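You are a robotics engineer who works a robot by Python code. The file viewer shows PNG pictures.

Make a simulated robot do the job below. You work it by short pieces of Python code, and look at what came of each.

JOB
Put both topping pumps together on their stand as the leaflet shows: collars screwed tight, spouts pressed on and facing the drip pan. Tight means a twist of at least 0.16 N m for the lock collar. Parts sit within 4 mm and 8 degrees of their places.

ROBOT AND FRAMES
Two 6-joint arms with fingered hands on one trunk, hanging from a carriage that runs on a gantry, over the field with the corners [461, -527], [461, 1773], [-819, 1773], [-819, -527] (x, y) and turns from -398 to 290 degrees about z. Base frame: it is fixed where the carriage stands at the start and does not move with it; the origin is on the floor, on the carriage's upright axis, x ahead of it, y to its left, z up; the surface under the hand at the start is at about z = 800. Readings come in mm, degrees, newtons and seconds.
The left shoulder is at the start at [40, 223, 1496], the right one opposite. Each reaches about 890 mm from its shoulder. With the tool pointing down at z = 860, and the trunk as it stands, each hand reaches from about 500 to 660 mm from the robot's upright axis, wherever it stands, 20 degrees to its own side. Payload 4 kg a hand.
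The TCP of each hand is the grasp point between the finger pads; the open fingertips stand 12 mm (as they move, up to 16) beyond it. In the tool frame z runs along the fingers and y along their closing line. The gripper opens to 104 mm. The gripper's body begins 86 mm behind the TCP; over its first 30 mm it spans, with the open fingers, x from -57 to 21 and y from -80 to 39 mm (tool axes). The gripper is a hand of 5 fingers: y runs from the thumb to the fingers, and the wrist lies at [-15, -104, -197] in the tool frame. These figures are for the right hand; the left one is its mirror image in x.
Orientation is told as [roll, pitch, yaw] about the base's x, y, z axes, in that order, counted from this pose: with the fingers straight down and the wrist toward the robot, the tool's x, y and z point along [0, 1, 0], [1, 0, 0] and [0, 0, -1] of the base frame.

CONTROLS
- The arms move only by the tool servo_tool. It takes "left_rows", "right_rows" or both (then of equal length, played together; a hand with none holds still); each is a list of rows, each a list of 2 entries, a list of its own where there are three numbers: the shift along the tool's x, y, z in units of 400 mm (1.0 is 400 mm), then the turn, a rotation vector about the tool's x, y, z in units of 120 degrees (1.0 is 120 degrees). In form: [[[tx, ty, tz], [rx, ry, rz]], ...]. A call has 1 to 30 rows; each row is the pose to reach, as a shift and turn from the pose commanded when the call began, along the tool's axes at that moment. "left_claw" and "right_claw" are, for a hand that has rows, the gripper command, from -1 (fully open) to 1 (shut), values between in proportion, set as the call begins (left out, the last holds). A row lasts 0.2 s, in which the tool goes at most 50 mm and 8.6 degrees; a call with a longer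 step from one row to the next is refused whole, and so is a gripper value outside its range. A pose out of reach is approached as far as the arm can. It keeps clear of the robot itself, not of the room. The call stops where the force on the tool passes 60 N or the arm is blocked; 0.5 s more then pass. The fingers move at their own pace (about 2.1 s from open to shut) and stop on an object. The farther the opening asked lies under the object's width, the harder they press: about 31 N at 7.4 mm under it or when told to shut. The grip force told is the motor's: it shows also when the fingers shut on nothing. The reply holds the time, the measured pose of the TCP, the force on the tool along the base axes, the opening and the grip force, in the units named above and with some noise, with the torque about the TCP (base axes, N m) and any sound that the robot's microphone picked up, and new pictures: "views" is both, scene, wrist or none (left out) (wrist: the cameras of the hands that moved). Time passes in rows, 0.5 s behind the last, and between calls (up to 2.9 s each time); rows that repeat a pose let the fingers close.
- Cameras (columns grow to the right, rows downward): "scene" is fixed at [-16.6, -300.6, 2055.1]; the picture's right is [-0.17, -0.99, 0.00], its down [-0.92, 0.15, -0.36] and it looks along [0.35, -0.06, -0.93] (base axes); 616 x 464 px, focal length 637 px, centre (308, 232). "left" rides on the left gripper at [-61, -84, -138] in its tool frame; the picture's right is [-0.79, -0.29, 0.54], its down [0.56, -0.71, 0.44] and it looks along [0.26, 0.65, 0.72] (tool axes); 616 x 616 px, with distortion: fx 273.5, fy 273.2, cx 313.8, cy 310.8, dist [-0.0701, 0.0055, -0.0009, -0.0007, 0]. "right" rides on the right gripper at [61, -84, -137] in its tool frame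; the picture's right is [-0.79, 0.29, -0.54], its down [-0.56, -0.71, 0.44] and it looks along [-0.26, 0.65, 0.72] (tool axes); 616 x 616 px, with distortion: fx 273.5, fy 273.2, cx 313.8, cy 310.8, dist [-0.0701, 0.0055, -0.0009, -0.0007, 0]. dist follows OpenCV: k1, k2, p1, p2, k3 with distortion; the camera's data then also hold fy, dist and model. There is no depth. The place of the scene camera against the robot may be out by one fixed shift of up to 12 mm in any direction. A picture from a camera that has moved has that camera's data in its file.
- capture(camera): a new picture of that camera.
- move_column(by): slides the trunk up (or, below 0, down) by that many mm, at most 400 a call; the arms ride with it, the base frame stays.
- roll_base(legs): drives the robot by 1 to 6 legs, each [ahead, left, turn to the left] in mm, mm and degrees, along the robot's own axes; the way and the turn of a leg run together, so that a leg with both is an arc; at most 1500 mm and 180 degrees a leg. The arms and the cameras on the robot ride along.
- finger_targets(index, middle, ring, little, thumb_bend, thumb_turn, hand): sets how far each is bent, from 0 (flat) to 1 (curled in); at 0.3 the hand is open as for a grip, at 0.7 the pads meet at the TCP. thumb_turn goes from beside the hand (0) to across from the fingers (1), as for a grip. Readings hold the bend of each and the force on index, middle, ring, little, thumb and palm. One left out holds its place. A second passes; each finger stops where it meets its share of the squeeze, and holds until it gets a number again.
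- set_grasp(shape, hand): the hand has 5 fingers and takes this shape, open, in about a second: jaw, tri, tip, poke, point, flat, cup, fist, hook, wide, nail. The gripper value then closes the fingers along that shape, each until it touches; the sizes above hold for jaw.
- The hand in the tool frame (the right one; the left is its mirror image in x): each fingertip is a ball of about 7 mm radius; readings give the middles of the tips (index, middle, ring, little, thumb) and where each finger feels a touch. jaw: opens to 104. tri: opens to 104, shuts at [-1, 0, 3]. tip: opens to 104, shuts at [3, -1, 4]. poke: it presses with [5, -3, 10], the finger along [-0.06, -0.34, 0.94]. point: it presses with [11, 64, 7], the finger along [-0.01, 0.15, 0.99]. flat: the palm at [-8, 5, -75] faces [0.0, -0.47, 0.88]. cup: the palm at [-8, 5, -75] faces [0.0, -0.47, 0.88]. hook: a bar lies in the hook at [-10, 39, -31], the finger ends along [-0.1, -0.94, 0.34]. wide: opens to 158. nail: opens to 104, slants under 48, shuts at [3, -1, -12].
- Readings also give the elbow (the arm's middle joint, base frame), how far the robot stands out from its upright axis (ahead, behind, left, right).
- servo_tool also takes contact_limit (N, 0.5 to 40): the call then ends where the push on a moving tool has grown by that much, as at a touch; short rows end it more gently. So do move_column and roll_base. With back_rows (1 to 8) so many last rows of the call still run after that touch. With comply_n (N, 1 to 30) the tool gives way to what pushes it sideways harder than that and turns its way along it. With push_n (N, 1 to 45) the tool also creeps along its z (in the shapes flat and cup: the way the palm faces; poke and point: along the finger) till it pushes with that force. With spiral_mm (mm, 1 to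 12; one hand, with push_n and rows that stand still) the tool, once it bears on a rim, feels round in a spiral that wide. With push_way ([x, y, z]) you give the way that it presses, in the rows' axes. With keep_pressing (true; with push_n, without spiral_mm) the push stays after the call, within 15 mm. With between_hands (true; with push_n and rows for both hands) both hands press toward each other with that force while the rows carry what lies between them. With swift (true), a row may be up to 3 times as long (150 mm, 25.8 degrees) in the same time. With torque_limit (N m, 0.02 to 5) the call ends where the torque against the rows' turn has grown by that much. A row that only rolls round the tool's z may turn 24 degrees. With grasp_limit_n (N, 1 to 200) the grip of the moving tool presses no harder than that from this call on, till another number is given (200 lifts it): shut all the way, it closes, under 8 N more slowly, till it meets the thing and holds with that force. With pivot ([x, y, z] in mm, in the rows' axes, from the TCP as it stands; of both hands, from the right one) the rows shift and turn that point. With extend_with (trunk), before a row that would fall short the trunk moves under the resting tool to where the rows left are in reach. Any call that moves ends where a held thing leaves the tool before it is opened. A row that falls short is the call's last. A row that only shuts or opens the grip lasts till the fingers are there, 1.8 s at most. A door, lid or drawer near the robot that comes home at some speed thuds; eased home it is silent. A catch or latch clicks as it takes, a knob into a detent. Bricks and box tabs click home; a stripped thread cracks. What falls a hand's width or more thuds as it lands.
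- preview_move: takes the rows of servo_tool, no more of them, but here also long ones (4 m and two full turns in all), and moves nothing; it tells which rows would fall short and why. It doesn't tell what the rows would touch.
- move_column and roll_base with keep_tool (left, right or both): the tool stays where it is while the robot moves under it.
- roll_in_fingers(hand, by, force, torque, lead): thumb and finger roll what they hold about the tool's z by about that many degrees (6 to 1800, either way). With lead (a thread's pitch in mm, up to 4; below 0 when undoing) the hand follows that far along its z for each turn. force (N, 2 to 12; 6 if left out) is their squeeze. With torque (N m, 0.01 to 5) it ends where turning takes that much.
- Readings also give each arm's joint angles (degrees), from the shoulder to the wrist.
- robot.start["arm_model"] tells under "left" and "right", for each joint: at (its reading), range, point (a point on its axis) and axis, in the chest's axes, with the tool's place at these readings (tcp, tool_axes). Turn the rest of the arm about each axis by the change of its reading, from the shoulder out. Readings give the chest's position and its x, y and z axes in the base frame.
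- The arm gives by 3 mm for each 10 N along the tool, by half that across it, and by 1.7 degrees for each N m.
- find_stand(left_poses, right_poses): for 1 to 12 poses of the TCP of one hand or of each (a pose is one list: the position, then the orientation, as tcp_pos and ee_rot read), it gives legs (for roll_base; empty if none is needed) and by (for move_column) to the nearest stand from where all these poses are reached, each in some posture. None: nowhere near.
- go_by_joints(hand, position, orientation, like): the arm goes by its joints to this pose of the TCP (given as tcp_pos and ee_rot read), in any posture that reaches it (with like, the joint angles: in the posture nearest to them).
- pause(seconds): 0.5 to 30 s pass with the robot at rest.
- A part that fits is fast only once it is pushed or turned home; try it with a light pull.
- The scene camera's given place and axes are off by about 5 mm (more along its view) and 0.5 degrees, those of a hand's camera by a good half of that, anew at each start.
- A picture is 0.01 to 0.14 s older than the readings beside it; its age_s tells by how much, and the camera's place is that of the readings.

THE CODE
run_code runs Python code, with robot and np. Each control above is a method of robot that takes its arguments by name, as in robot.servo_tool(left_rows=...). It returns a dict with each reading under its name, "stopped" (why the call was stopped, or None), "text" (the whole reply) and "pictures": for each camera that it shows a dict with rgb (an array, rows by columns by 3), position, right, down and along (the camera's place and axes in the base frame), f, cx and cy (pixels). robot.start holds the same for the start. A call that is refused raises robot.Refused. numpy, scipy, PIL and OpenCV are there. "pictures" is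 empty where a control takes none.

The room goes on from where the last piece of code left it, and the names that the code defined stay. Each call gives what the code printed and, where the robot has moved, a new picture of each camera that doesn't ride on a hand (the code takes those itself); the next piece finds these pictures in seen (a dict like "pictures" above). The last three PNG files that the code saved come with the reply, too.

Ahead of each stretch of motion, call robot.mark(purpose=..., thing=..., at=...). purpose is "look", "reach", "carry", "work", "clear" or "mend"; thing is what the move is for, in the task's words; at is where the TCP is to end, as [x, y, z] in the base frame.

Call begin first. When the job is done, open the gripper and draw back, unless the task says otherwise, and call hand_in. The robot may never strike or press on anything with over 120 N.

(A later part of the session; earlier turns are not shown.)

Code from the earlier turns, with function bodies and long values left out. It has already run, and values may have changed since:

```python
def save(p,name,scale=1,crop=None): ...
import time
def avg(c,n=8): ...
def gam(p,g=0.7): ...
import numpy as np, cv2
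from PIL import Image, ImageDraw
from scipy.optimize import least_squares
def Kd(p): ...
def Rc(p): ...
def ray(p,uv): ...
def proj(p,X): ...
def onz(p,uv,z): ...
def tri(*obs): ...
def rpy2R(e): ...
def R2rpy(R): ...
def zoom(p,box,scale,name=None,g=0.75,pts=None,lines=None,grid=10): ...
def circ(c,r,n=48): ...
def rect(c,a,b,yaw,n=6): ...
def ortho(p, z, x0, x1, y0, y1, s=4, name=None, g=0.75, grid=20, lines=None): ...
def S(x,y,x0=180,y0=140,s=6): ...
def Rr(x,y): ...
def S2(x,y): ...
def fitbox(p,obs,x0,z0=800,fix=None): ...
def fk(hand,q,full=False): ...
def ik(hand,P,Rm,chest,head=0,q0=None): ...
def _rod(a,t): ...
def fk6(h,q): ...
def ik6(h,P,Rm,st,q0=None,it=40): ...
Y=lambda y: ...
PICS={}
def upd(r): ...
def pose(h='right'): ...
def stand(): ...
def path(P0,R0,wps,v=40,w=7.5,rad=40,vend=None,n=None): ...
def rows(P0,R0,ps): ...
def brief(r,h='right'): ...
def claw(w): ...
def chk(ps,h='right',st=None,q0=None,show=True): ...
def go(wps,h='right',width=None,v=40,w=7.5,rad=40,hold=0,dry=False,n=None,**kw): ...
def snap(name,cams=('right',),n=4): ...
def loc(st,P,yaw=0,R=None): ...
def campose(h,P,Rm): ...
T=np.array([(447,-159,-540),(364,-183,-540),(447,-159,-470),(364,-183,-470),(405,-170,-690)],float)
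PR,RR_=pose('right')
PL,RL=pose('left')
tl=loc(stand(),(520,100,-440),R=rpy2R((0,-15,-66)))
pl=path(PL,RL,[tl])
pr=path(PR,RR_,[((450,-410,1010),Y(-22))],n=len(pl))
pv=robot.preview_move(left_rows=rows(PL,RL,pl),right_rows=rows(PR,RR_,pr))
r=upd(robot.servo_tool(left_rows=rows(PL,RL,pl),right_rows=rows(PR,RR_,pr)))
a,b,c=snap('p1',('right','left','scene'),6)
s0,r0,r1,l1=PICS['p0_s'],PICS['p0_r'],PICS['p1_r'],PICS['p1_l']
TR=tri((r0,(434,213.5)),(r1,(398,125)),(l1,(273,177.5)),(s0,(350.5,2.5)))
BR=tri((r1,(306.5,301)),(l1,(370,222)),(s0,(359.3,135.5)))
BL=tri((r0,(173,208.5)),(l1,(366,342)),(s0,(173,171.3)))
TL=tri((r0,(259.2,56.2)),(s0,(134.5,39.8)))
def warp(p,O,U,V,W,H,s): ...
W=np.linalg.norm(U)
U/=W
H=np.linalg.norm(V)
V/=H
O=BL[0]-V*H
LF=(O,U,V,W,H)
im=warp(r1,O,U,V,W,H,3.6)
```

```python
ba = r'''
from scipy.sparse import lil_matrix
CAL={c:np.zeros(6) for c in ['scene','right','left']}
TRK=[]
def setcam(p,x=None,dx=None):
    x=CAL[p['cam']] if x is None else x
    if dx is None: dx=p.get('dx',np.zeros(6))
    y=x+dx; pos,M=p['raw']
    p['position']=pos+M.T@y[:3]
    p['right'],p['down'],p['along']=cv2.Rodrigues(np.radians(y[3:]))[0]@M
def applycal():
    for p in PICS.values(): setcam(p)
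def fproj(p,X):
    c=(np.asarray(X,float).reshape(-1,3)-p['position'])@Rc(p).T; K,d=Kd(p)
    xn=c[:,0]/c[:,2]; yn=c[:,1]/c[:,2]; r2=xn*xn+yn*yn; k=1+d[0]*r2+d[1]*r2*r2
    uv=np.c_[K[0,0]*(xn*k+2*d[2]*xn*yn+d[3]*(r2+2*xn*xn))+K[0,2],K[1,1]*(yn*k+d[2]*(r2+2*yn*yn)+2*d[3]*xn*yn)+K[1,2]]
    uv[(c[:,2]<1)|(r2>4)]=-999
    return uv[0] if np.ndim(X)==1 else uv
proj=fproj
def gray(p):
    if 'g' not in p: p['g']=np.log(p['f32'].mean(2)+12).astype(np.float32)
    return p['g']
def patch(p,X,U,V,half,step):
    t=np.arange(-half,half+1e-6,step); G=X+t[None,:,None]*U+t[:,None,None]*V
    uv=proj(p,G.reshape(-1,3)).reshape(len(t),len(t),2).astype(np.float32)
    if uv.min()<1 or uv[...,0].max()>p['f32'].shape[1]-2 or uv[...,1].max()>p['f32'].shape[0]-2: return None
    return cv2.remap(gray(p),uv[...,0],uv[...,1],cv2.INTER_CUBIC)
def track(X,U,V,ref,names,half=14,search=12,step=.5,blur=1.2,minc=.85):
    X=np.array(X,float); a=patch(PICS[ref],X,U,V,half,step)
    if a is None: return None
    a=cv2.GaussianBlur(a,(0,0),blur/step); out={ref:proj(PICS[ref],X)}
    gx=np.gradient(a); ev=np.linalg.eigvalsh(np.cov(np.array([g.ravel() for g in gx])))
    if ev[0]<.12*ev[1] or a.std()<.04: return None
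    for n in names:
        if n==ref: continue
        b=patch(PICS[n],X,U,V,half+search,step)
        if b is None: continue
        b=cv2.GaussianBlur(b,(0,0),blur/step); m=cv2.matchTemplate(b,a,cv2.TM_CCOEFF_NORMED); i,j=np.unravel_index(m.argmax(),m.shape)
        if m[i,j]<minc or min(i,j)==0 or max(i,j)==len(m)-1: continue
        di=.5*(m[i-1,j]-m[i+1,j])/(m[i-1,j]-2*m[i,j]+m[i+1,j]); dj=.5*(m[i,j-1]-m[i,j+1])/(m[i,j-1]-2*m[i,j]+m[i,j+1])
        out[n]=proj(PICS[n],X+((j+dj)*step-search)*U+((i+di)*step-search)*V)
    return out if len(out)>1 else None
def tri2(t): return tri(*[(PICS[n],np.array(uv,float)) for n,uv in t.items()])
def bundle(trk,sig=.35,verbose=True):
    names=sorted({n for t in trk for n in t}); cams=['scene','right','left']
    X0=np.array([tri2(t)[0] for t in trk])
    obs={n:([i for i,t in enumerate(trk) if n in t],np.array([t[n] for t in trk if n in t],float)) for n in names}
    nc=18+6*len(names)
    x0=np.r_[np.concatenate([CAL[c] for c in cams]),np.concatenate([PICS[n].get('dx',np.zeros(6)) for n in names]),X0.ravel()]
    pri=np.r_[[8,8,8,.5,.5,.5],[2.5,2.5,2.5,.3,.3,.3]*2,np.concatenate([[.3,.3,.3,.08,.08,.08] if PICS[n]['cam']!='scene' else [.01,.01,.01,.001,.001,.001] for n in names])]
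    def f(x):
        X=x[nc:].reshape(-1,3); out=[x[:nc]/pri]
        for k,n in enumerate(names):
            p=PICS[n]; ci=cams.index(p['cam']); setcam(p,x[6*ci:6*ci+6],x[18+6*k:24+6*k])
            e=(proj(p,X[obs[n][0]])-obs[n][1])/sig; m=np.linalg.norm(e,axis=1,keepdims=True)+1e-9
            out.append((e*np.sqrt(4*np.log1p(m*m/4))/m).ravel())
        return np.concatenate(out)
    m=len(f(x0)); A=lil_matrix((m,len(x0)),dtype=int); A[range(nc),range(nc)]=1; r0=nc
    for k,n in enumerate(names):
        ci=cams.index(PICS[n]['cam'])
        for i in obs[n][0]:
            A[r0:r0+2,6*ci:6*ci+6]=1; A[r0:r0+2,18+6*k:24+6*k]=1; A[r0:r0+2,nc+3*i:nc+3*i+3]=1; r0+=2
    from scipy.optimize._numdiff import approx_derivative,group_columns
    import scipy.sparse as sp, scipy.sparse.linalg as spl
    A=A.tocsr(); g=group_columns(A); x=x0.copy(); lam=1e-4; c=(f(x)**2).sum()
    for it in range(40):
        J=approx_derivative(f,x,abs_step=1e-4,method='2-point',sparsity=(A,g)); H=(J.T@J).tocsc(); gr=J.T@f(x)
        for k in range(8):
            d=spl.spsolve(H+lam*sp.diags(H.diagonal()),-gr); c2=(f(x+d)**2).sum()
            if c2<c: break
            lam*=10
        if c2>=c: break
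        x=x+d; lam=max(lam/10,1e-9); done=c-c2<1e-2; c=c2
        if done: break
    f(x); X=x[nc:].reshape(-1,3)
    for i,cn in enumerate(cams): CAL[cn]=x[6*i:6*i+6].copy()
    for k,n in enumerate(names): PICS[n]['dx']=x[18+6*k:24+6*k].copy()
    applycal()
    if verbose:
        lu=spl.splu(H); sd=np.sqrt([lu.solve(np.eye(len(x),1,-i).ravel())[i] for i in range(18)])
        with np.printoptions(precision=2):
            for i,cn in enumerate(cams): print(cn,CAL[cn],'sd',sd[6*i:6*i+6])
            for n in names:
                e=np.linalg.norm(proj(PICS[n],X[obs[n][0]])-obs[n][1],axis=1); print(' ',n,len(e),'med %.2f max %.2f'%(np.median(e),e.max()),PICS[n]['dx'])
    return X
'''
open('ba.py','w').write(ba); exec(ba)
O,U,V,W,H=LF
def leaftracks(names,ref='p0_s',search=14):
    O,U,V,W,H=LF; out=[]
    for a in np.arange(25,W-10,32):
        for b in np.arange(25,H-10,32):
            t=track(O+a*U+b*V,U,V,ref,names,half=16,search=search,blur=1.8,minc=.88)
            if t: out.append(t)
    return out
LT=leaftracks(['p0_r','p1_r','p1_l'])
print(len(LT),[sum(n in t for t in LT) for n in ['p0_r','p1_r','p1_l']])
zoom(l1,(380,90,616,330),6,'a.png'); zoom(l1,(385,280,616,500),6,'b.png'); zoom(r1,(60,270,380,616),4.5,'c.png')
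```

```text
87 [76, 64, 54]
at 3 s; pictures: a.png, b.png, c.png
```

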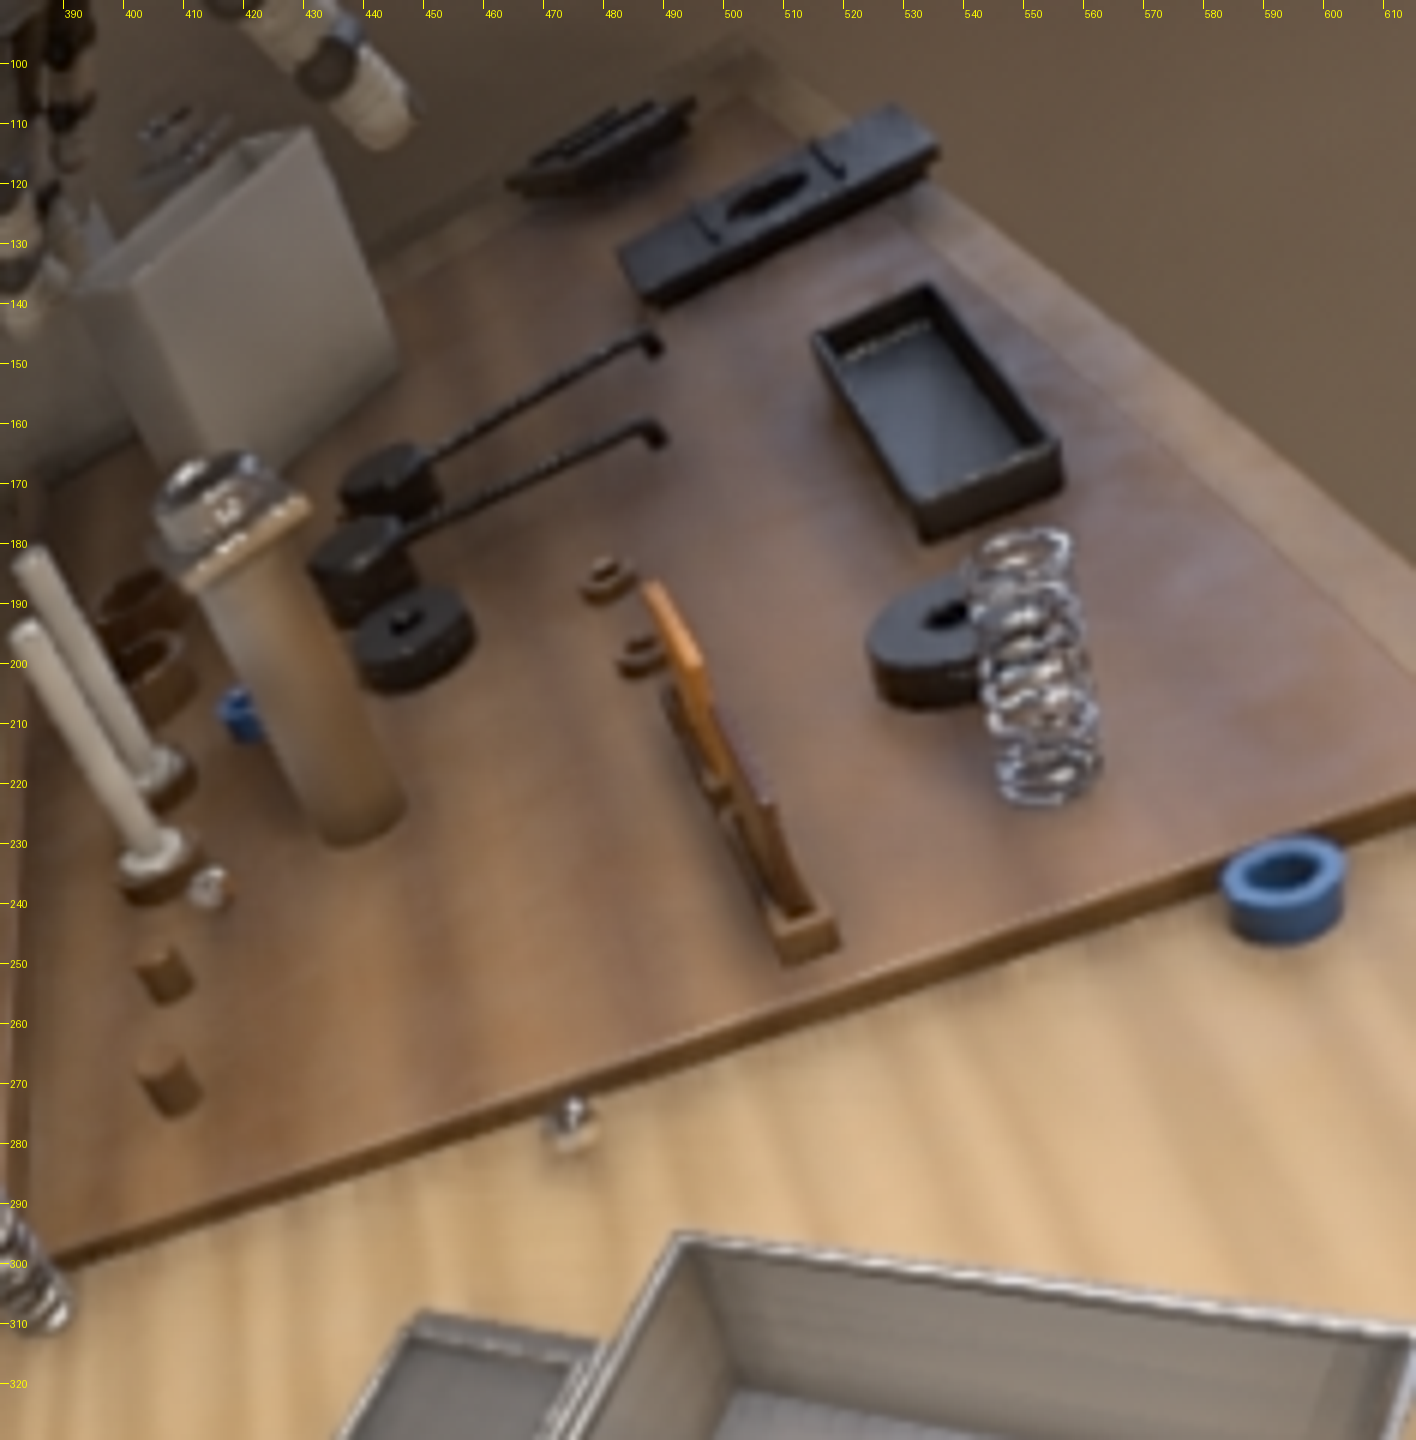

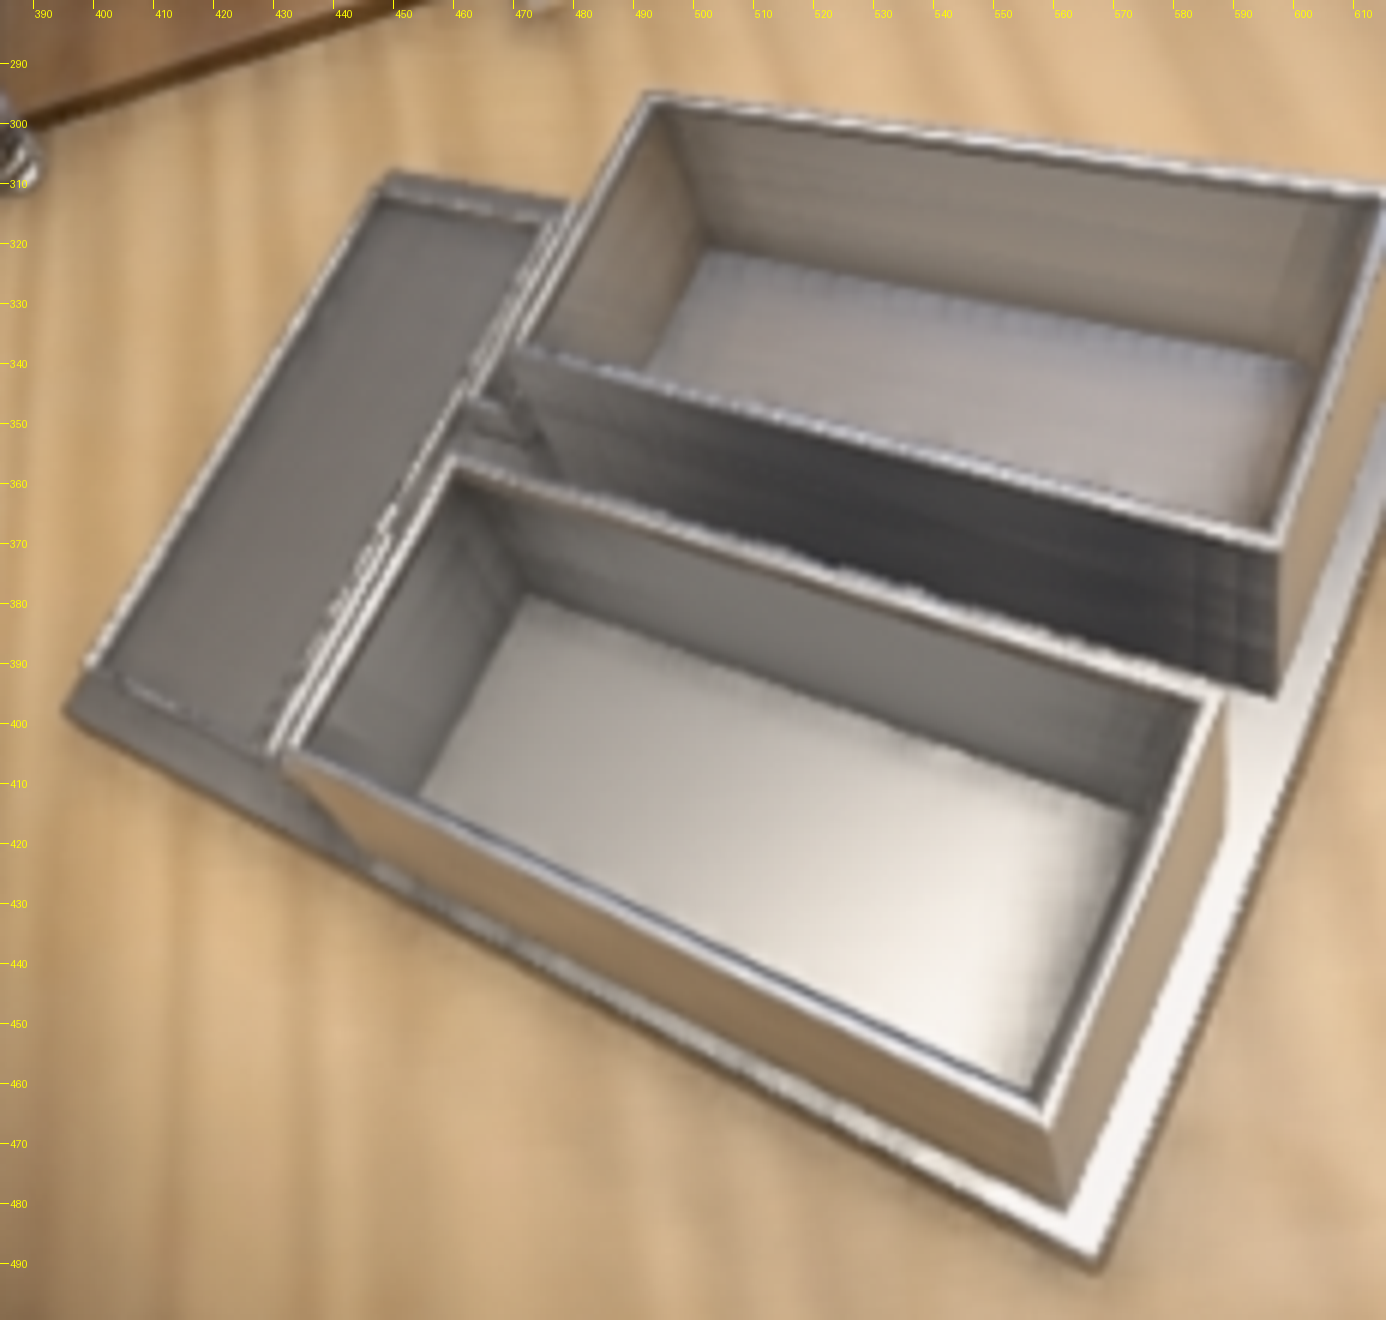

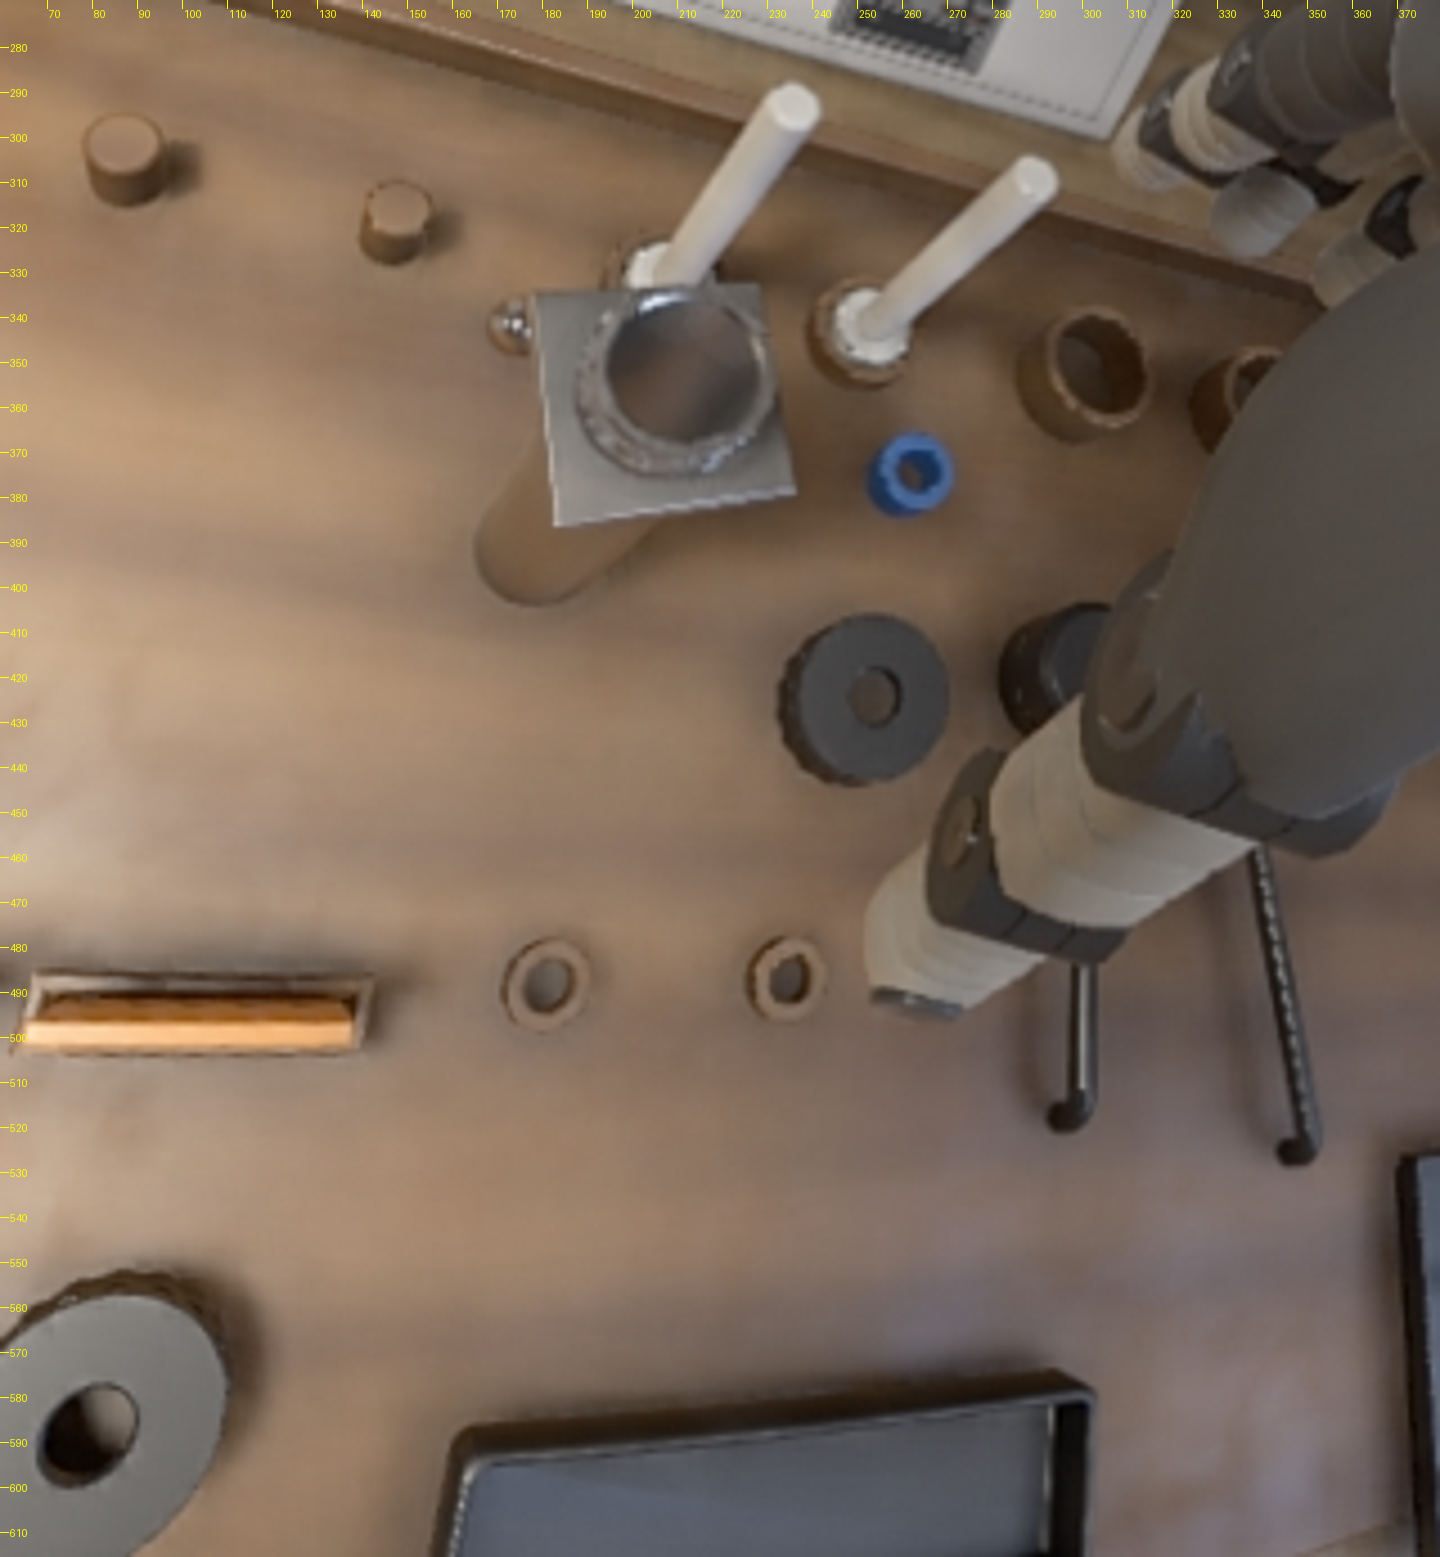

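```python
def Z(x0,y0,s): return lambda x,y: np.array([x0+x/s-.5,y0+y/s-.5])
La=Z(380,90,6); Lb=Z(385,280,6); Rc1=Z(60,270,4.5); Sa=Z(180,140,6); Sb=Z(400,80,6); Ra=Z(0,200,4); Sf=Z(0,0,2.5)
MAN={
'pl1':{'p1_l':La(26,631),'p1_r':Rc1(794,106),'p0_s':Sa(712,146),'p0_r':Ra(1191,352)},
'pl2':{'p1_l':La(32,558),'p1_r':Rc1(1035,178),'p0_s':Sa(891,116)},
'blue1':{'p1_l':La(1286,868),'p0_s':Sa(275,1105),'p0_r':Ra(170,752)},
'ball1':{'p1_l':La(570,1125),'p0_s':Sa(212,664),'p0_r':Ra(533,390)},
'ball2':{'p1_l':La(208,887),'p1_r':Rc1(512,328),'p0_r':Ra(1001,449)},
'col2':{'p1_l':La(405,624),'p1_r':Rc1(875,697),'p0_r':Ra(1130,721),'p0_s':Sf(851,564)},
'col1':{'p1_l':La(950,614),'p1_r':Rc1(88,1434),'p0_r':Ra(620,872),'p0_s':Sa(635,952)},
'blue2':{'p1_r':Rc1(915,468),'p0_r':Ra(1190,612)},
'peg1':{'p1_r':Rc1(125,143),'p0_r':Ra(845,284),'p0_s':Sa(354,328)},
'peg2':{'p1_r':Rc1(400,207),'p0_r':Ra(960,365),'p0_s':Sa(521,303)},
'cyl1':{'p1_r':Rc1(684,367),'p0_r':Ra(1118,422),'p0_s':Sa(693,325)},
'fl_a':{'p1_r':Rc1(555,524),'p0_r':Ra(1037,473)},
'fl_b':{'p1_r':Rc1(795,492),'p0_r':Ra(1151,511)},
'pan_a':{'p1_l':La(815,338),'p1_r':Rc1(1095,1393),'p0_s':Sa(1245,910),'p0_r':Ra(1122,1188)},
'pan_b':{'p1_l':La(930,285),'p0_s':Sa(1258,1022),'p0_r':Ra(1078,1302)},
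'lid1h':{'p1_l':La(766,197),'p0_s':Sb(340,1264),'p1_r':Sf(986,1434),'p0_r':Ra(1400,1378)},
'jar1a':{'p1_l':La(306,128),'p0_s':Sb(488,710)},
'jar1b':{'p1_l':La(130,282),'p0_s':Sb(248,490)},
}
zoom(s0,(55,195,200,330),10,'a.png',g=1); zoom(r0,(0,140,135,290),10,'b.png',g=1)
X=bundle(LT+list(MAN.values()))
for k,t in MAN.items(): print(k,*tri2(t))
```

```text
scene [ 6.87  6.09 -5.84  0.04  0.08 -0.42] sd [3.5  3.81 3.12 0.18 0.17 0.16]
right [ 2.96 -3.71  1.05 -0.13  0.05  0.31] sd [1.51 1.46 1.59 0.14 0.14 0.17]
left [ 2.21  1.95  0.51 -0.04 -0.07 -0.11] sd [1.9  2.1  1.92 0.16 0.16 0.18]
  p0_r 91 med 0.06 max 1.89 [-0.09 -0.05  0.07  0.01 -0.05 -0.15]
  p0_s 101 med 0.08 max 1.25 [ 0.  0. -0.  0.  0. -0.]
  p1_l 66 med 0.08 max 1.33 [ 0.03  0.03  0.01 -0.   -0.   -0.01]
  p1_r 77 med 0.06 max 0.51 [ 0.13  0.   -0.05 -0.02  0.06  0.18]
pl1 [ 550.3 -381.9  924.3] [0.55, 0.39, 0.56, 1.56]
pl2 [ 550.9 -442.4  924.4] [0.4, 0.53, 0.54]
blue1 [ 283.  -188.3  813.4] [0.46, 0.31, 0.11]
ball1 [ 442.6 -186.7  807.5] [0.1, 0.35, 0.47]
ball2 [ 529.7 -345.9  821.4] [0.91, 1.34, 0.66]
col2 [ 445.8 -450.4  827.3] [0.24, 0.69, 0.24, 0.21]
col1 [ 310.4 -314.2  828.1] [0.18, 0.53, 0.42, 0.04]
blue2 [ 508.9 -457.7  824.8] [0.02, 0.02]
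peg1 [ 551.5 -251.7  827.5] [0.14, 0.46, 0.4]
peg2 [ 554.4 -311.6  821.6] [0.33, 0.3, 0.28]
cyl1 [ 478.  -364.1  947.3] [0.21, 0.1, 0.13]
fl_a [ 452.8 -350.9  932.7] [0.29, 0.15]
fl_b [ 463.5 -390.   935.4] [1.09, 0.63]
pan_a [ 290.  -516.4  825.6] [0.21, 0.86, 0.16, 0.5]
pan_b [ 253.3 -513.6  825.2] [0.08, 0.68, 1.01]
lid1h [ 268.6 -653.9  825.4] [0.21, 0.29, 0.67, 0.77]
jar1a [ 414.6 -717.5  931.2] [0.18, 0.24]
jar1b [ 503.  -660.5  931.5] [0.54, 0.71]
at 3 s; pictures: a.png, b.png
```

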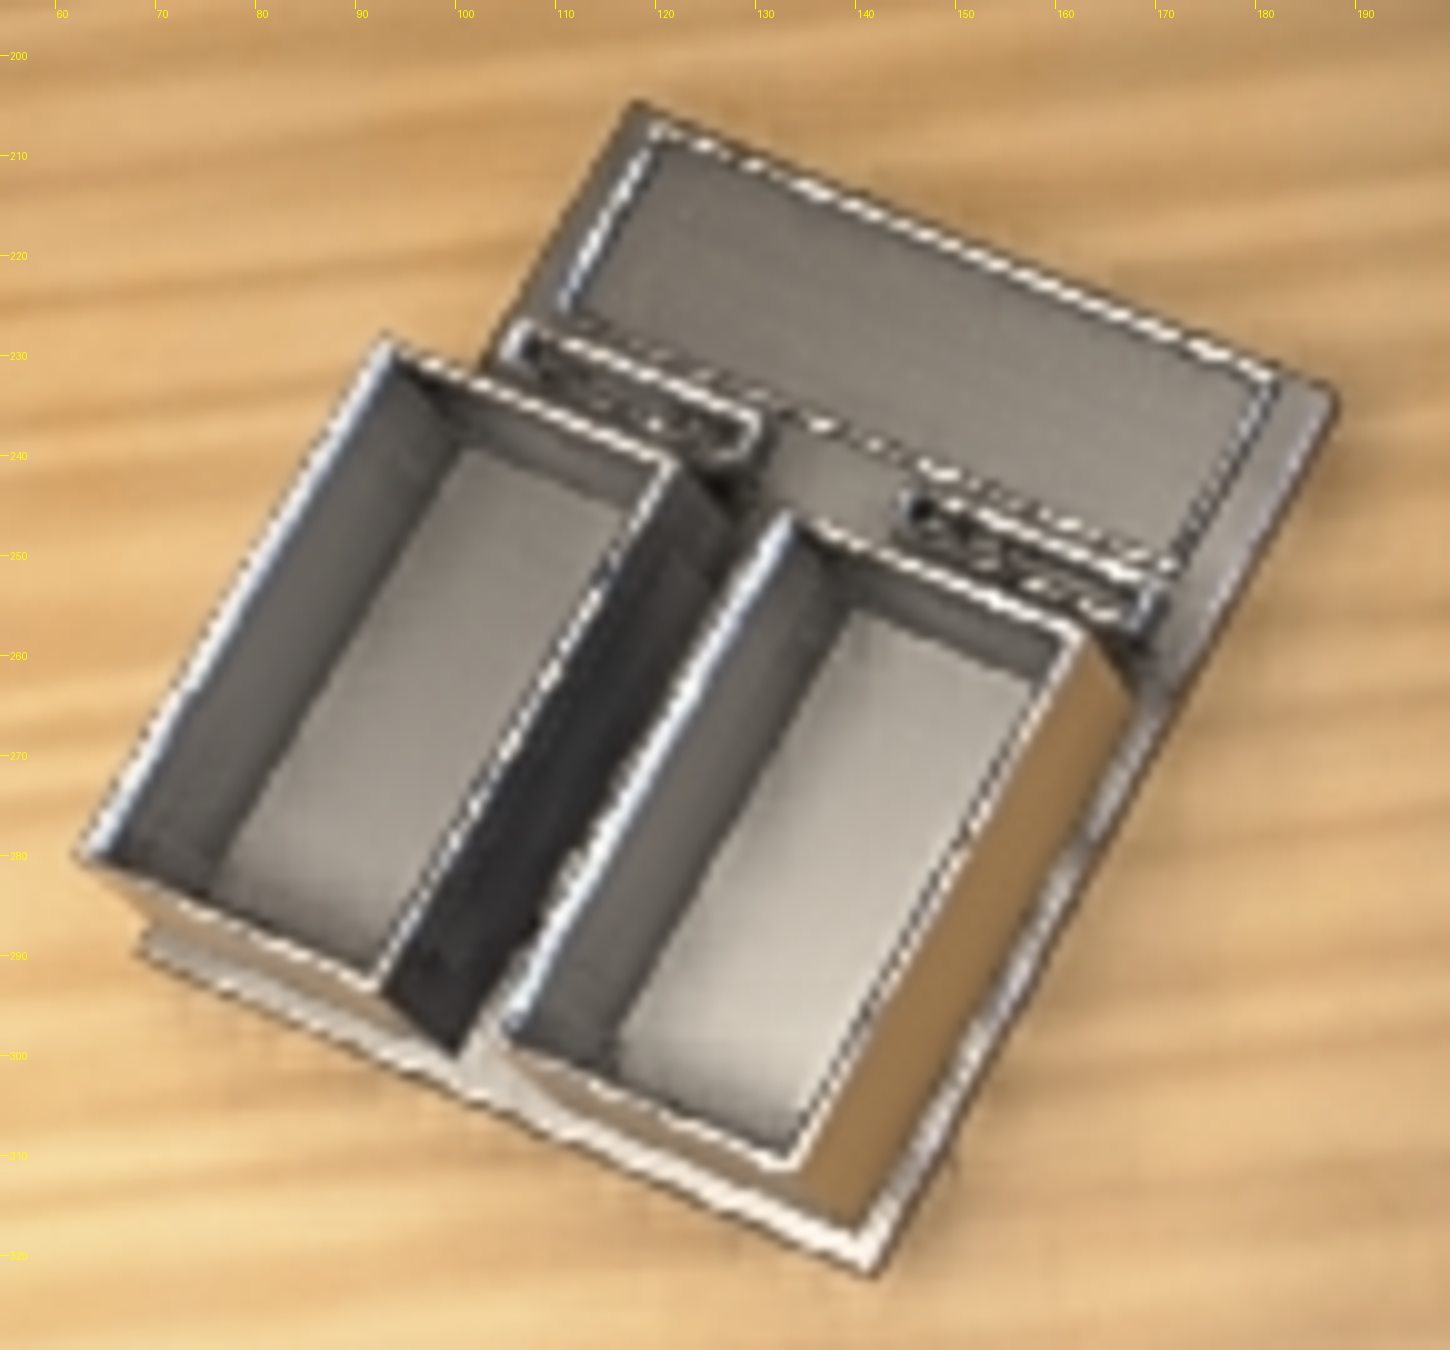

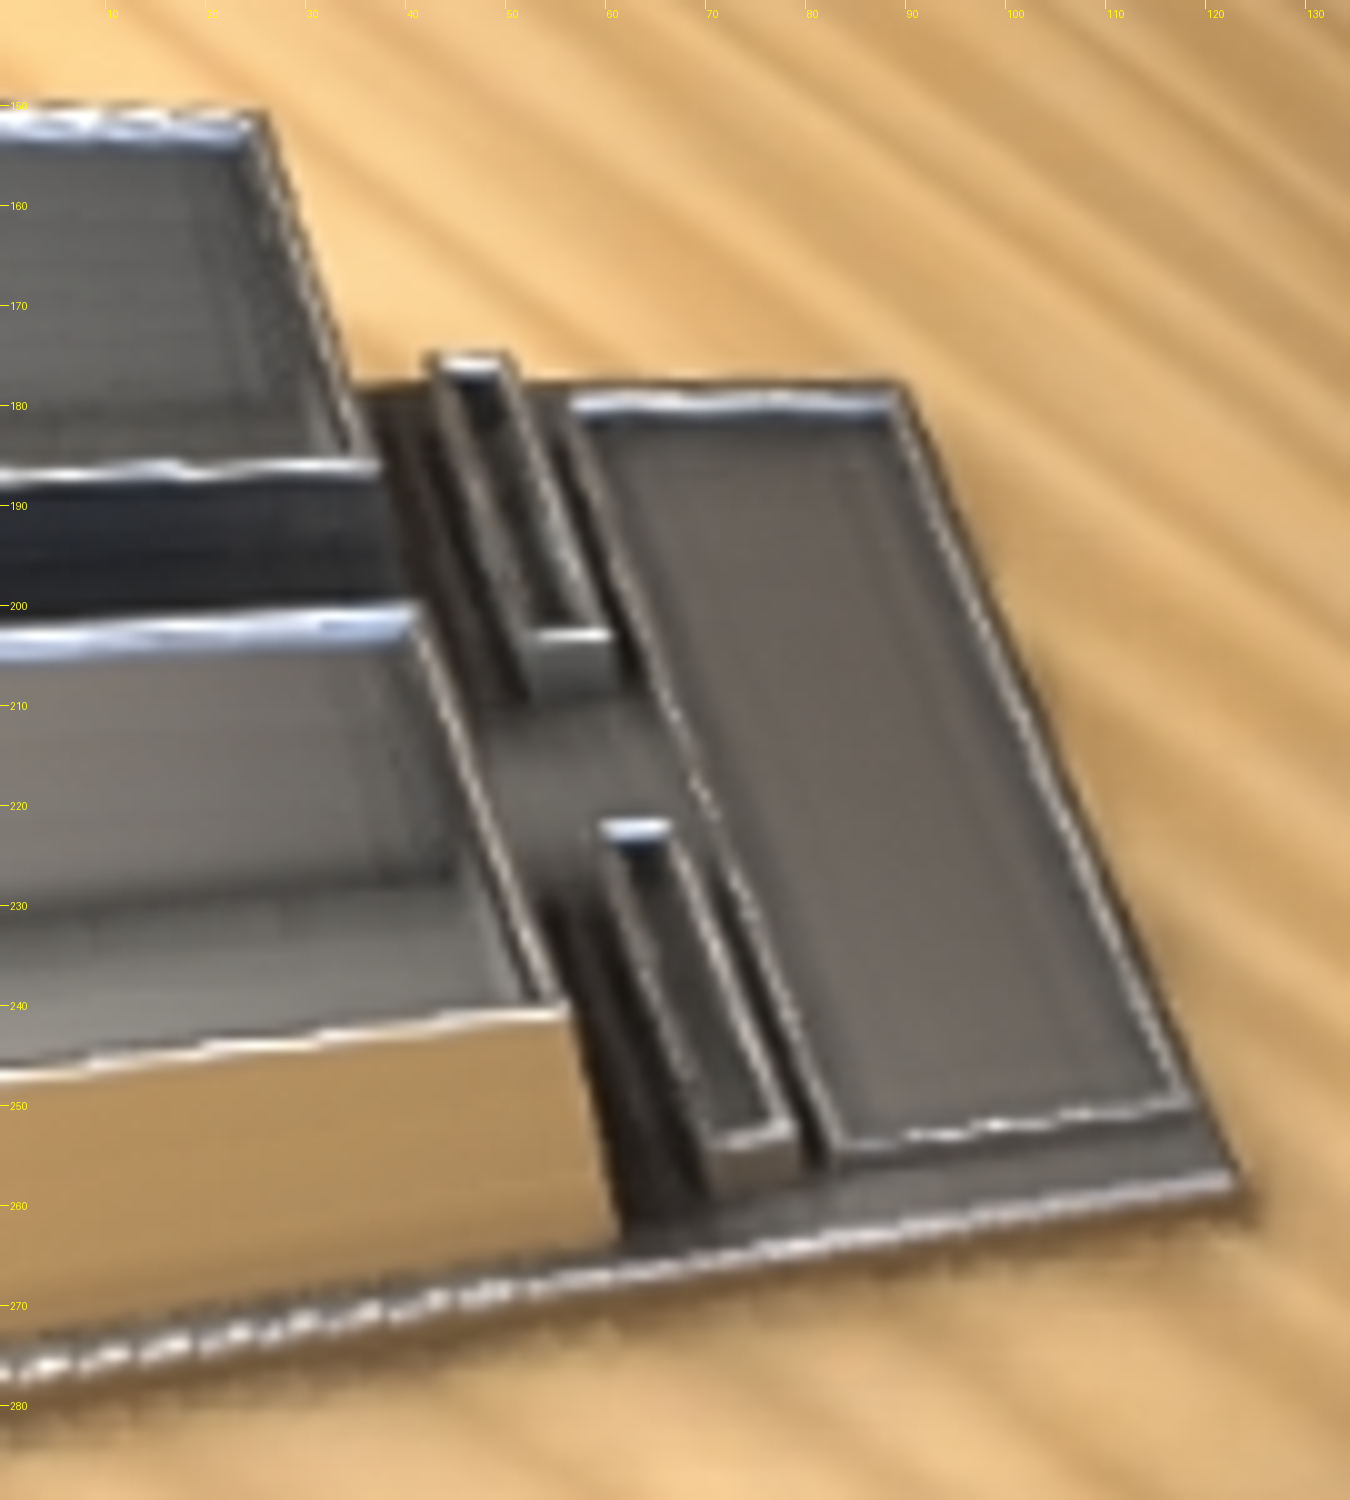

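```python
Ss=Z(55,195,10); Rb=Z(0,140,10)
MAN.update({
'wL_fl':{'p0_s':Ss(385,338),'p1_l':Lb(283,762),'p0_r':Rb(262,112)},
'wL_fr':{'p0_s':Ss(680,458),'p1_l':Lb(448,452),'p0_r':Rb(380,468)},
'wL_bl':{'p0_s':Ss(76,858),'p1_l':Lb(1047,1128)},
'wL_br':{'p0_s':Ss(378,993),'p1_l':Lb(1226,692)},
'wR_fl':{'p0_s':Ss(789,514),'p1_l':Lb(511,355),'p0_r':Rb(420,602)},
'wR_fr':{'p0_s':Ss(1088,630),'p1_l':Lb(648,90),'p0_r':Rb(570,1014)},
'wR_bl':{'p0_s':Ss(493,1045),'p1_l':Lb(1282,548)},
'b_fl':{'p0_s':Ss(633,98),'p1_l':Lb(62,712)},
'b_fr':{'p0_s':Ss(1338,392),'p1_l':Lb(392,170),'p0_r':Rb(1240,1178)},
'b_bl':{'p0_s':Ss(133,945),'p1_l':Lb(1102,1270)},
'wL_bl0':{'p1_l':Lb(1278,698),'p0_s':Ss(570,1085)} ,
})
del MAN['wL_bl0']; del MAN['ball2']; del MAN['pl1']['p0_r']
ba=ba.replace('[.3,.3,.3,.08,.08,.08]','[.3,.3,.3,.12,.12,.12]'); open('ba.py','w').write(ba); _c=dict(CAL); exec(ba); CAL.update(_c)
X=bundle(LT+list(MAN.values()))
PT={k:tri2(t)[0] for k,t in MAN.items()}
for k,t in MAN.items(): print(k,*tri2(t))
def frame(x,y,yaw):
    u=np.array([np.cos(np.radians(yaw)),np.sin(np.radians(yaw)),0]); v=np.array([-u[1],u[0],0]); return lambda a,b,z: np.array([x,y,0.])+a*u+b*v+np.array([0,0,z])
def f(x):
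    F=frame(*x[:3]); a,b,p,z=x[3:]
    return np.concatenate([F(su*a/2,sw*p/2+sv*b/2,z)-PT[k] for k,sw,su,sv in [('wL_fl',1,1,1),('wL_fr',1,1,-1),('wL_bl',1,-1,1),('wL_br',1,-1,-1),('wR_fl',-1,1,1),('wR_fr',-1,1,-1),('wR_bl',-1,-1,1)]])
r=least_squares(f,[420,10,-33,112,62,85,850]); print(r.x,np.abs(r.fun).max()); STD=r.x
print(fitbox(s0,[((1,1,0),S2(190,650)),((-1,1,0),S2(412,848)),((1,1,1),S2(248,490)),((1,-1,1),S2(360,390)),((-1,-1,1),S2(607,603)),((-1,1,1),S2(488,710))],[520,-720,35,100,60,120],809))
print(fitbox(s0,[((1,1,0),S2(565,280)),((-1,1,0),S2(612,527)),((1,1,1),S2(655,90)),((1,-1,1),S2(814,90)),((-1,-1,1),S2(862,357)),((-1,1,1),S2(700,364))],[590,-860,-10,100,60,120],801))
print('wall',onz(s0,S2(1090,1310),801),onz(s0,S2(860,640),801),onz(s0,S2(648,10),801))
print('sill',tri((s0,Sf(1490,690)),(l1,Z(0,0,2)(966,72))))
```

```text
scene [ 7.08  1.66 -6.69  0.28  0.12 -0.42] sd [3.42 3.65 3.06 0.18 0.17 0.16]
right [ 2.34 -3.57  1.1  -0.08  0.12  0.33] sd [1.52 1.46 1.58 0.16 0.16 0.17]
left [ 1.93  2.07  0.32  0.04 -0.17 -0.04] sd [1.91 2.09 1.94 0.17 0.18 0.19]
  p0_r 94 med 0.06 max 1.09 [-0.15 -0.01  0.11 -0.02 -0.05 -0.16]
  p0_s 111 med 0.08 max 1.30 [ 0.  0. -0.  0.  0. -0.]
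  p1_l 75 med 0.09 max 0.83 [ 0.03  0.03  0.    0.01 -0.03 -0.01]
  p1_r 76 med 0.06 max 0.47 [ 0.18 -0.05 -0.09  0.01  0.07  0.21]
pl1 [ 550.2 -381.4  924.5] [0.08, 0.55, 0.19]
pl2 [ 550.4 -441.6  923.7] [0.39, 0.55, 0.55]
blue1 [ 282.2 -187.6  813.4] [0.32, 0.2, 0.15]
ball1 [ 441.7 -185.9  807.2] [0.2, 0.44, 0.6]
col2 [ 445.1 -449.6  826.8] [0.3, 0.67, 0.21, 0.23]
col1 [ 309.7 -313.4  828. ] [0.28, 0.6, 0.43, 0.13]
blue2 [ 508.3 -456.9  823.9] [0.02, 0.01]
peg1 [ 551.  -250.8  826.4] [0.15, 0.39, 0.35]
peg2 [ 553.6 -310.7  820.7] [0.35, 0.25, 0.26]
cyl1 [ 477.9 -363.4  946.1] [0.18, 0.06, 0.08]
fl_a [ 452.4 -350.2  931.6] [0.27, 0.14]
fl_b [ 463.2 -389.4  934.4] [1.04, 0.6]
pan_a [ 289.3 -515.7  825.3] [0.16, 0.82, 0.14, 0.53]
pan_b [ 252.6 -512.8  825. ] [0.13, 0.73, 1.01]
lid1h [ 268.  -653.3  824.9] [0.25, 0.3, 0.68, 0.64]
jar1a [ 414.3 -717.   930.4] [0.19, 0.24]
jar1b [ 502.7 -659.9  930.5] [0.54, 0.71]
wL_fl [511.4  47.3 861.8] [0.4, 0.39, 0.47]
wL_fr [474.2 -10.6 863.3] [0.1, 0.22, 0.28]
wL_bl [411.2 111.6 863.3] [0.02, 0.07]
wL_br [373.8  54.7 863.1] [0.13, 0.37]
wR_fl [459.8 -30.5 862.7] [0.6, 0.33, 0.75]
wR_fr [423.6 -87.8 863.2] [0.14, 0.16, 0.1]
wR_bl [359.9  33.6 861.9] [0.15, 0.41]
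b_fl [579.9   6.6 809.9] [0.13, 0.2]
b_fr [ 487.5 -134.3  809.3] [0.18, 0.17, 0.25]
b_bl [408.8 119.2 811.7] [0.28, 0.8]
[417.1  11.9 -32.9 119.2  68.1  93.  862.7] 0.9664182453990406
(array([ 474.1, -713. ,   33.1,  106.8,   55.3,  120.1]), np.float64(0.8806681471697857))
(array([ 575.8, -858.8,   -7.7,  105.2,   53.5,  122. ]), np.float64(1.2527109123528817))
wall [ 213.7 -905.1  801. ] [ 467.2 -903.5  801. ] [ 739.1 -903.3  801. ]
sill (array([ 222.2, -857.9,  986.9]), [5.13, 3.88])
at 3 s; pictures: none, as the robot has not moved
```

```python
F=frame(*STD[:3]); WL=F(0,46.5,0); WR=F(0,-46.5,0); print(WL,WR)
anyy=lambda hd:[hd+d for d in (-40,0,30)]
tasks=[('Lhi',WL+[0,0,1080],[57]),('L',WL+[0,0,915],[57]),('Rhi',WR+[0,0,1080],[57]),('R',WR+[0,0,915],[57]),
('ball2',(532,-346,815),None),('pl2',(550,-442,915),None),('ring2',(508,-457,820),None),('col1',(310,-313,820),None),('ring1',(282,-188,810),None),('spr2',(595,-185,860),None),('col2',(445,-450,820),None),('pl2hi',(500,-400,1060),None)]
res=[]; t=time.time()
for hd in [10,20,30,40]:
  for x in [-60,-20,20,60]:
    for y in [100,60,20,-20,-60,-100]:
      for z in [1460,1496]:
        st=(x,y,z,hd); m=99; who=''
        for n,P,ys_ in tasks:
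            b=-99
            for yw in (ys_ or anyy(hd)):
                q,e,mar,pts=ik6('right',P,Y(yw),st); b=max(b,mar if e<1 else -e)
            if b<m: m=b; who=n
            if m<0: break
        res.append((round(m,1),st,who))
res.sort(reverse=True); print(time.time()-t)
for r in res[:14]: print(r)
for st in [(20,-100,1496,0),(40,-130,1496,0),(60,-150,1496,0),(60,-150,1460,0),(100,-250,1460,0),(100,-220,1460,0),(60,-100,1460,-10)]:
    print(st,[(n,)+tuple(np.round(ik6('right',P,Y(yw),st)[1:3])) for n,P,yw in [('j1',(474,-713,910),-57),('j1hi',(474,-713,1060),-57),('j2',(579,-832,905),-97.7),('l1',(268,-653,820),-90)]])
```

```text
[442.4  50.9   0. ] [391.9 -27.1   0. ]
13.643255710601807
(8.7, (-60, 20, 1496, 20), 'Lhi')
(8.3, (-60, 100, 1460, 20), 'Rhi')
(5.5, (-20, 100, 1460, 10), 'Lhi')
(2.4, (20, 100, 1496, 10), 'Lhi')
(1.9, (-60, 60, 1460, 10), 'Lhi')
(1.9, (-60, -20, 1496, 20), 'Lhi')
(0.8, (-60, 60, 1496, 20), 'ring2')
(0.4, (-60, -20, 1460, 20), 'Lhi')
(np.float64(-1.8), (-60, 20, 1496, 40), 'ring2')
(np.float64(-4.3), (-20, 60, 1496, 30), 'col2')
(np.float64(-4.4), (-60, 100, 1460, 10), 'ring2')
(np.float64(-4.8), (60, 60, 1460, 30), 'Lhi')
(np.float64(-5.1), (-20, 20, 1460, 30), 'Rhi')
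(np.float64(-6.1), (-60, 60, 1460, 20), 'pl2hi')
(20, -100, 1496, 0) [('j1', np.float64(0.0), np.float64(37.0)), ('j1hi', np.float64(0.0), np.float64(44.0)), ('j2', np.float64(106.0), np.float64(-18.0)), ('l1', np.float64(0.0), np.float64(45.0))]
(40, -130, 1496, 0) [('j1', np.float64(0.0), np.float64(47.0)), ('j1hi', np.float64(0.0), np.float64(41.0)), ('j2', np.float64(71.0), np.float64(-18.0)), ('l1', np.float64(0.0), np.float64(42.0))]
(60, -150, 1496, 0) [('j1', np.float64(0.0), np.float64(50.0)), ('j1hi', np.float64(0.0), np.float64(39.0)), ('j2', np.float64(49.0), np.float64(-18.0)), ('l1', np.float64(0.0), np.float64(40.0))]
(60, -150, 1460, 0) [('j1', np.float64(0.0), np.float64(53.0)), ('j1hi', np.float64(0.0), np.float64(36.0)), ('j2', np.float64(32.0), np.float64(-18.0)), ('l1', np.float64(0.0), np.float64(39.0))]
(100, -250, 1460, 0) [('j1', np.float64(0.0), np.float64(42.0)), ('j1hi', np.float64(0.0), np.float64(21.0)), ('j2', np.float64(0.0), np.float64(26.0)), ('l1', np.float64(0.0), np.float64(28.0))]
(100, -220, 1460, 0) [('j1', np.float64(0.0), np.float64(47.0)), ('j1hi', np.float64(0.0), np.float64(23.0)), ('j2', np.float64(0.0), np.float64(18.0)), ('l1', np.float64(0.0), np.float64(33.0))]
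(60, -100, 1460, -10) [('j1', np.float64(0.0), np.float64(45.0)), ('j1hi', np.float64(0.0), np.float64(36.0)), ('j2', np.float64(77.0), np.float64(-18.0)), ('l1', np.float64(0.0), np.float64(41.0))]
at 3 s; pictures: none, as the robot has not moved
```

```python
def base_to(x,y,hd,**kw):
    s=stand(); d=_rod([0,0,1.],np.radians(-s[3]))@np.array([x-s[0],y-s[1],0]); dt=(hd-s[3]+180)%360-180
    r=upd(robot.roll_base(legs=[[float(d[0]),float(d[1]),float(dt)]],**kw)); print('stand',np.round(stand(),1),r['robot x, y, heading'],r.get('stopped')); brief(r); return r
robot.mark(purpose='reach',thing='jar',at=[474,-713,910])
r=base_to(20,-110,0)
print(r['text'])
a,b=snap('p2',('right','left'))
go([((474,-700,1000),Y(-54)),((474,-713,972),Y(-57))],width=84)
a=snap('p3')
zoom(PICS['p2_r'],(0,0,616,616),2,'a.png',grid=50); zoom(a,(0,0,616,616),2.5,'b.png',grid=50,lines=[rect((474.1,-713,930),106.8,55.3,33.1),rect((474.1,-713,809),106.8,55.3,33.1)])
```

```text
stand [  19.9 -107.1 1497.8    0.3] [18.7, -106.2, 0.3] None
t=4.1 right pos [471.7, -516.2, 1009.6] rot [0.0, 0.0, -21.7] F [0.1, -0.2, 0.3] T [-0.02, 0.02, 0.01] w 103.8 g 0.1 ff [0.0, 0.0, 0.0, 0.0, 0.0, 0.1]
time: 4.1
left_tcp_pos: [541.0, -6.8, 1052.5]
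left_ee_rot: [0.1, -15.1, -65.7]
left_contact_force: [-0.4, 0.5, 0.4]
left_wrist_torque: [0.01, 0.01, -0.05]
left_gripper_width: 103.6
left_gripper_force: 0.1
left_shape: jaw
left_bend: [0.3, 0.3, 0.3, 0.3, 0.3, 0.98]
left_finger forces: [0.0, 0.0, 0.0, 0.0, 0.0, 0.0]
left_fingertips: [[-10.6, 58.5, 2.3], [9.9, 59.1, 3.9], [31.0, 58.6, -0.5], [55.8, 55.1, -18.4], [-0.1, -58.9, 2.4]]
left_joint angles: [15.0, -3.9, 0.0, 96.7, 42.3, -86.1, -58.7]
left_elbow: [176.0, 92.6, 1168.2]
right_tcp_pos: [471.7, -516.2, 1009.6]
right_ee_rot: [0.0, 0.0, -21.7]
right_contact_force: [0.1, -0.2, 0.3]
right_wrist_torque: [-0.02, 0.02, 0.01]
right_gripper_width: 103.8
right_gripper_force: 0.1
right_shape: jaw
right_bend: [0.3, 0.3, 0.3, 0.3, 0.3, 0.98]
right_finger forces: [0.0, 0.0, 0.0, 0.0, 0.0, 0.1]
right_fingertips: [[11.1, 58.0, 3.2], [-9.7, 58.5, 4.2], [-31.1, 59.3, 0.0], [-56.0, 55.1, -18.0], [-0.3, -59.6, 1.8]]
right_joint angles: [-6.1, 20.4, 0.0, 105.3, 2.9, -65.5, 29.9]
right_elbow: [58.7, -449.6, 1170.7]
trunk travel left (down, up): [-749.0, 51.0]
robot x, y, heading: [18.7, -106.2, 0.3]
stands out: [601.0, 94.0, 294.0, 490.0]
chest position: [19.9, -107.1, 1497.8]
chest axes: [[1.0, 0.0034, 0.0], [-0.0034, 1.0, -0.0001], [0.0, 0.0001, 1.0]]
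t=5.9 right pos [473.8, -713.0, 972.7] rot [0.0, 0.0, -57.1] F [0.1, 0.6, -0.2] T [0.02, 0.01, -0.01] w 86.0 g 0.1 ff [0.0, 0.0, 0.0, 0.0, 0.0, 0.0]
   right joints allow a turn about the tool's z of : [80.0, -100.0]
at 6 s; pictures: scene, a.png, b.png
```

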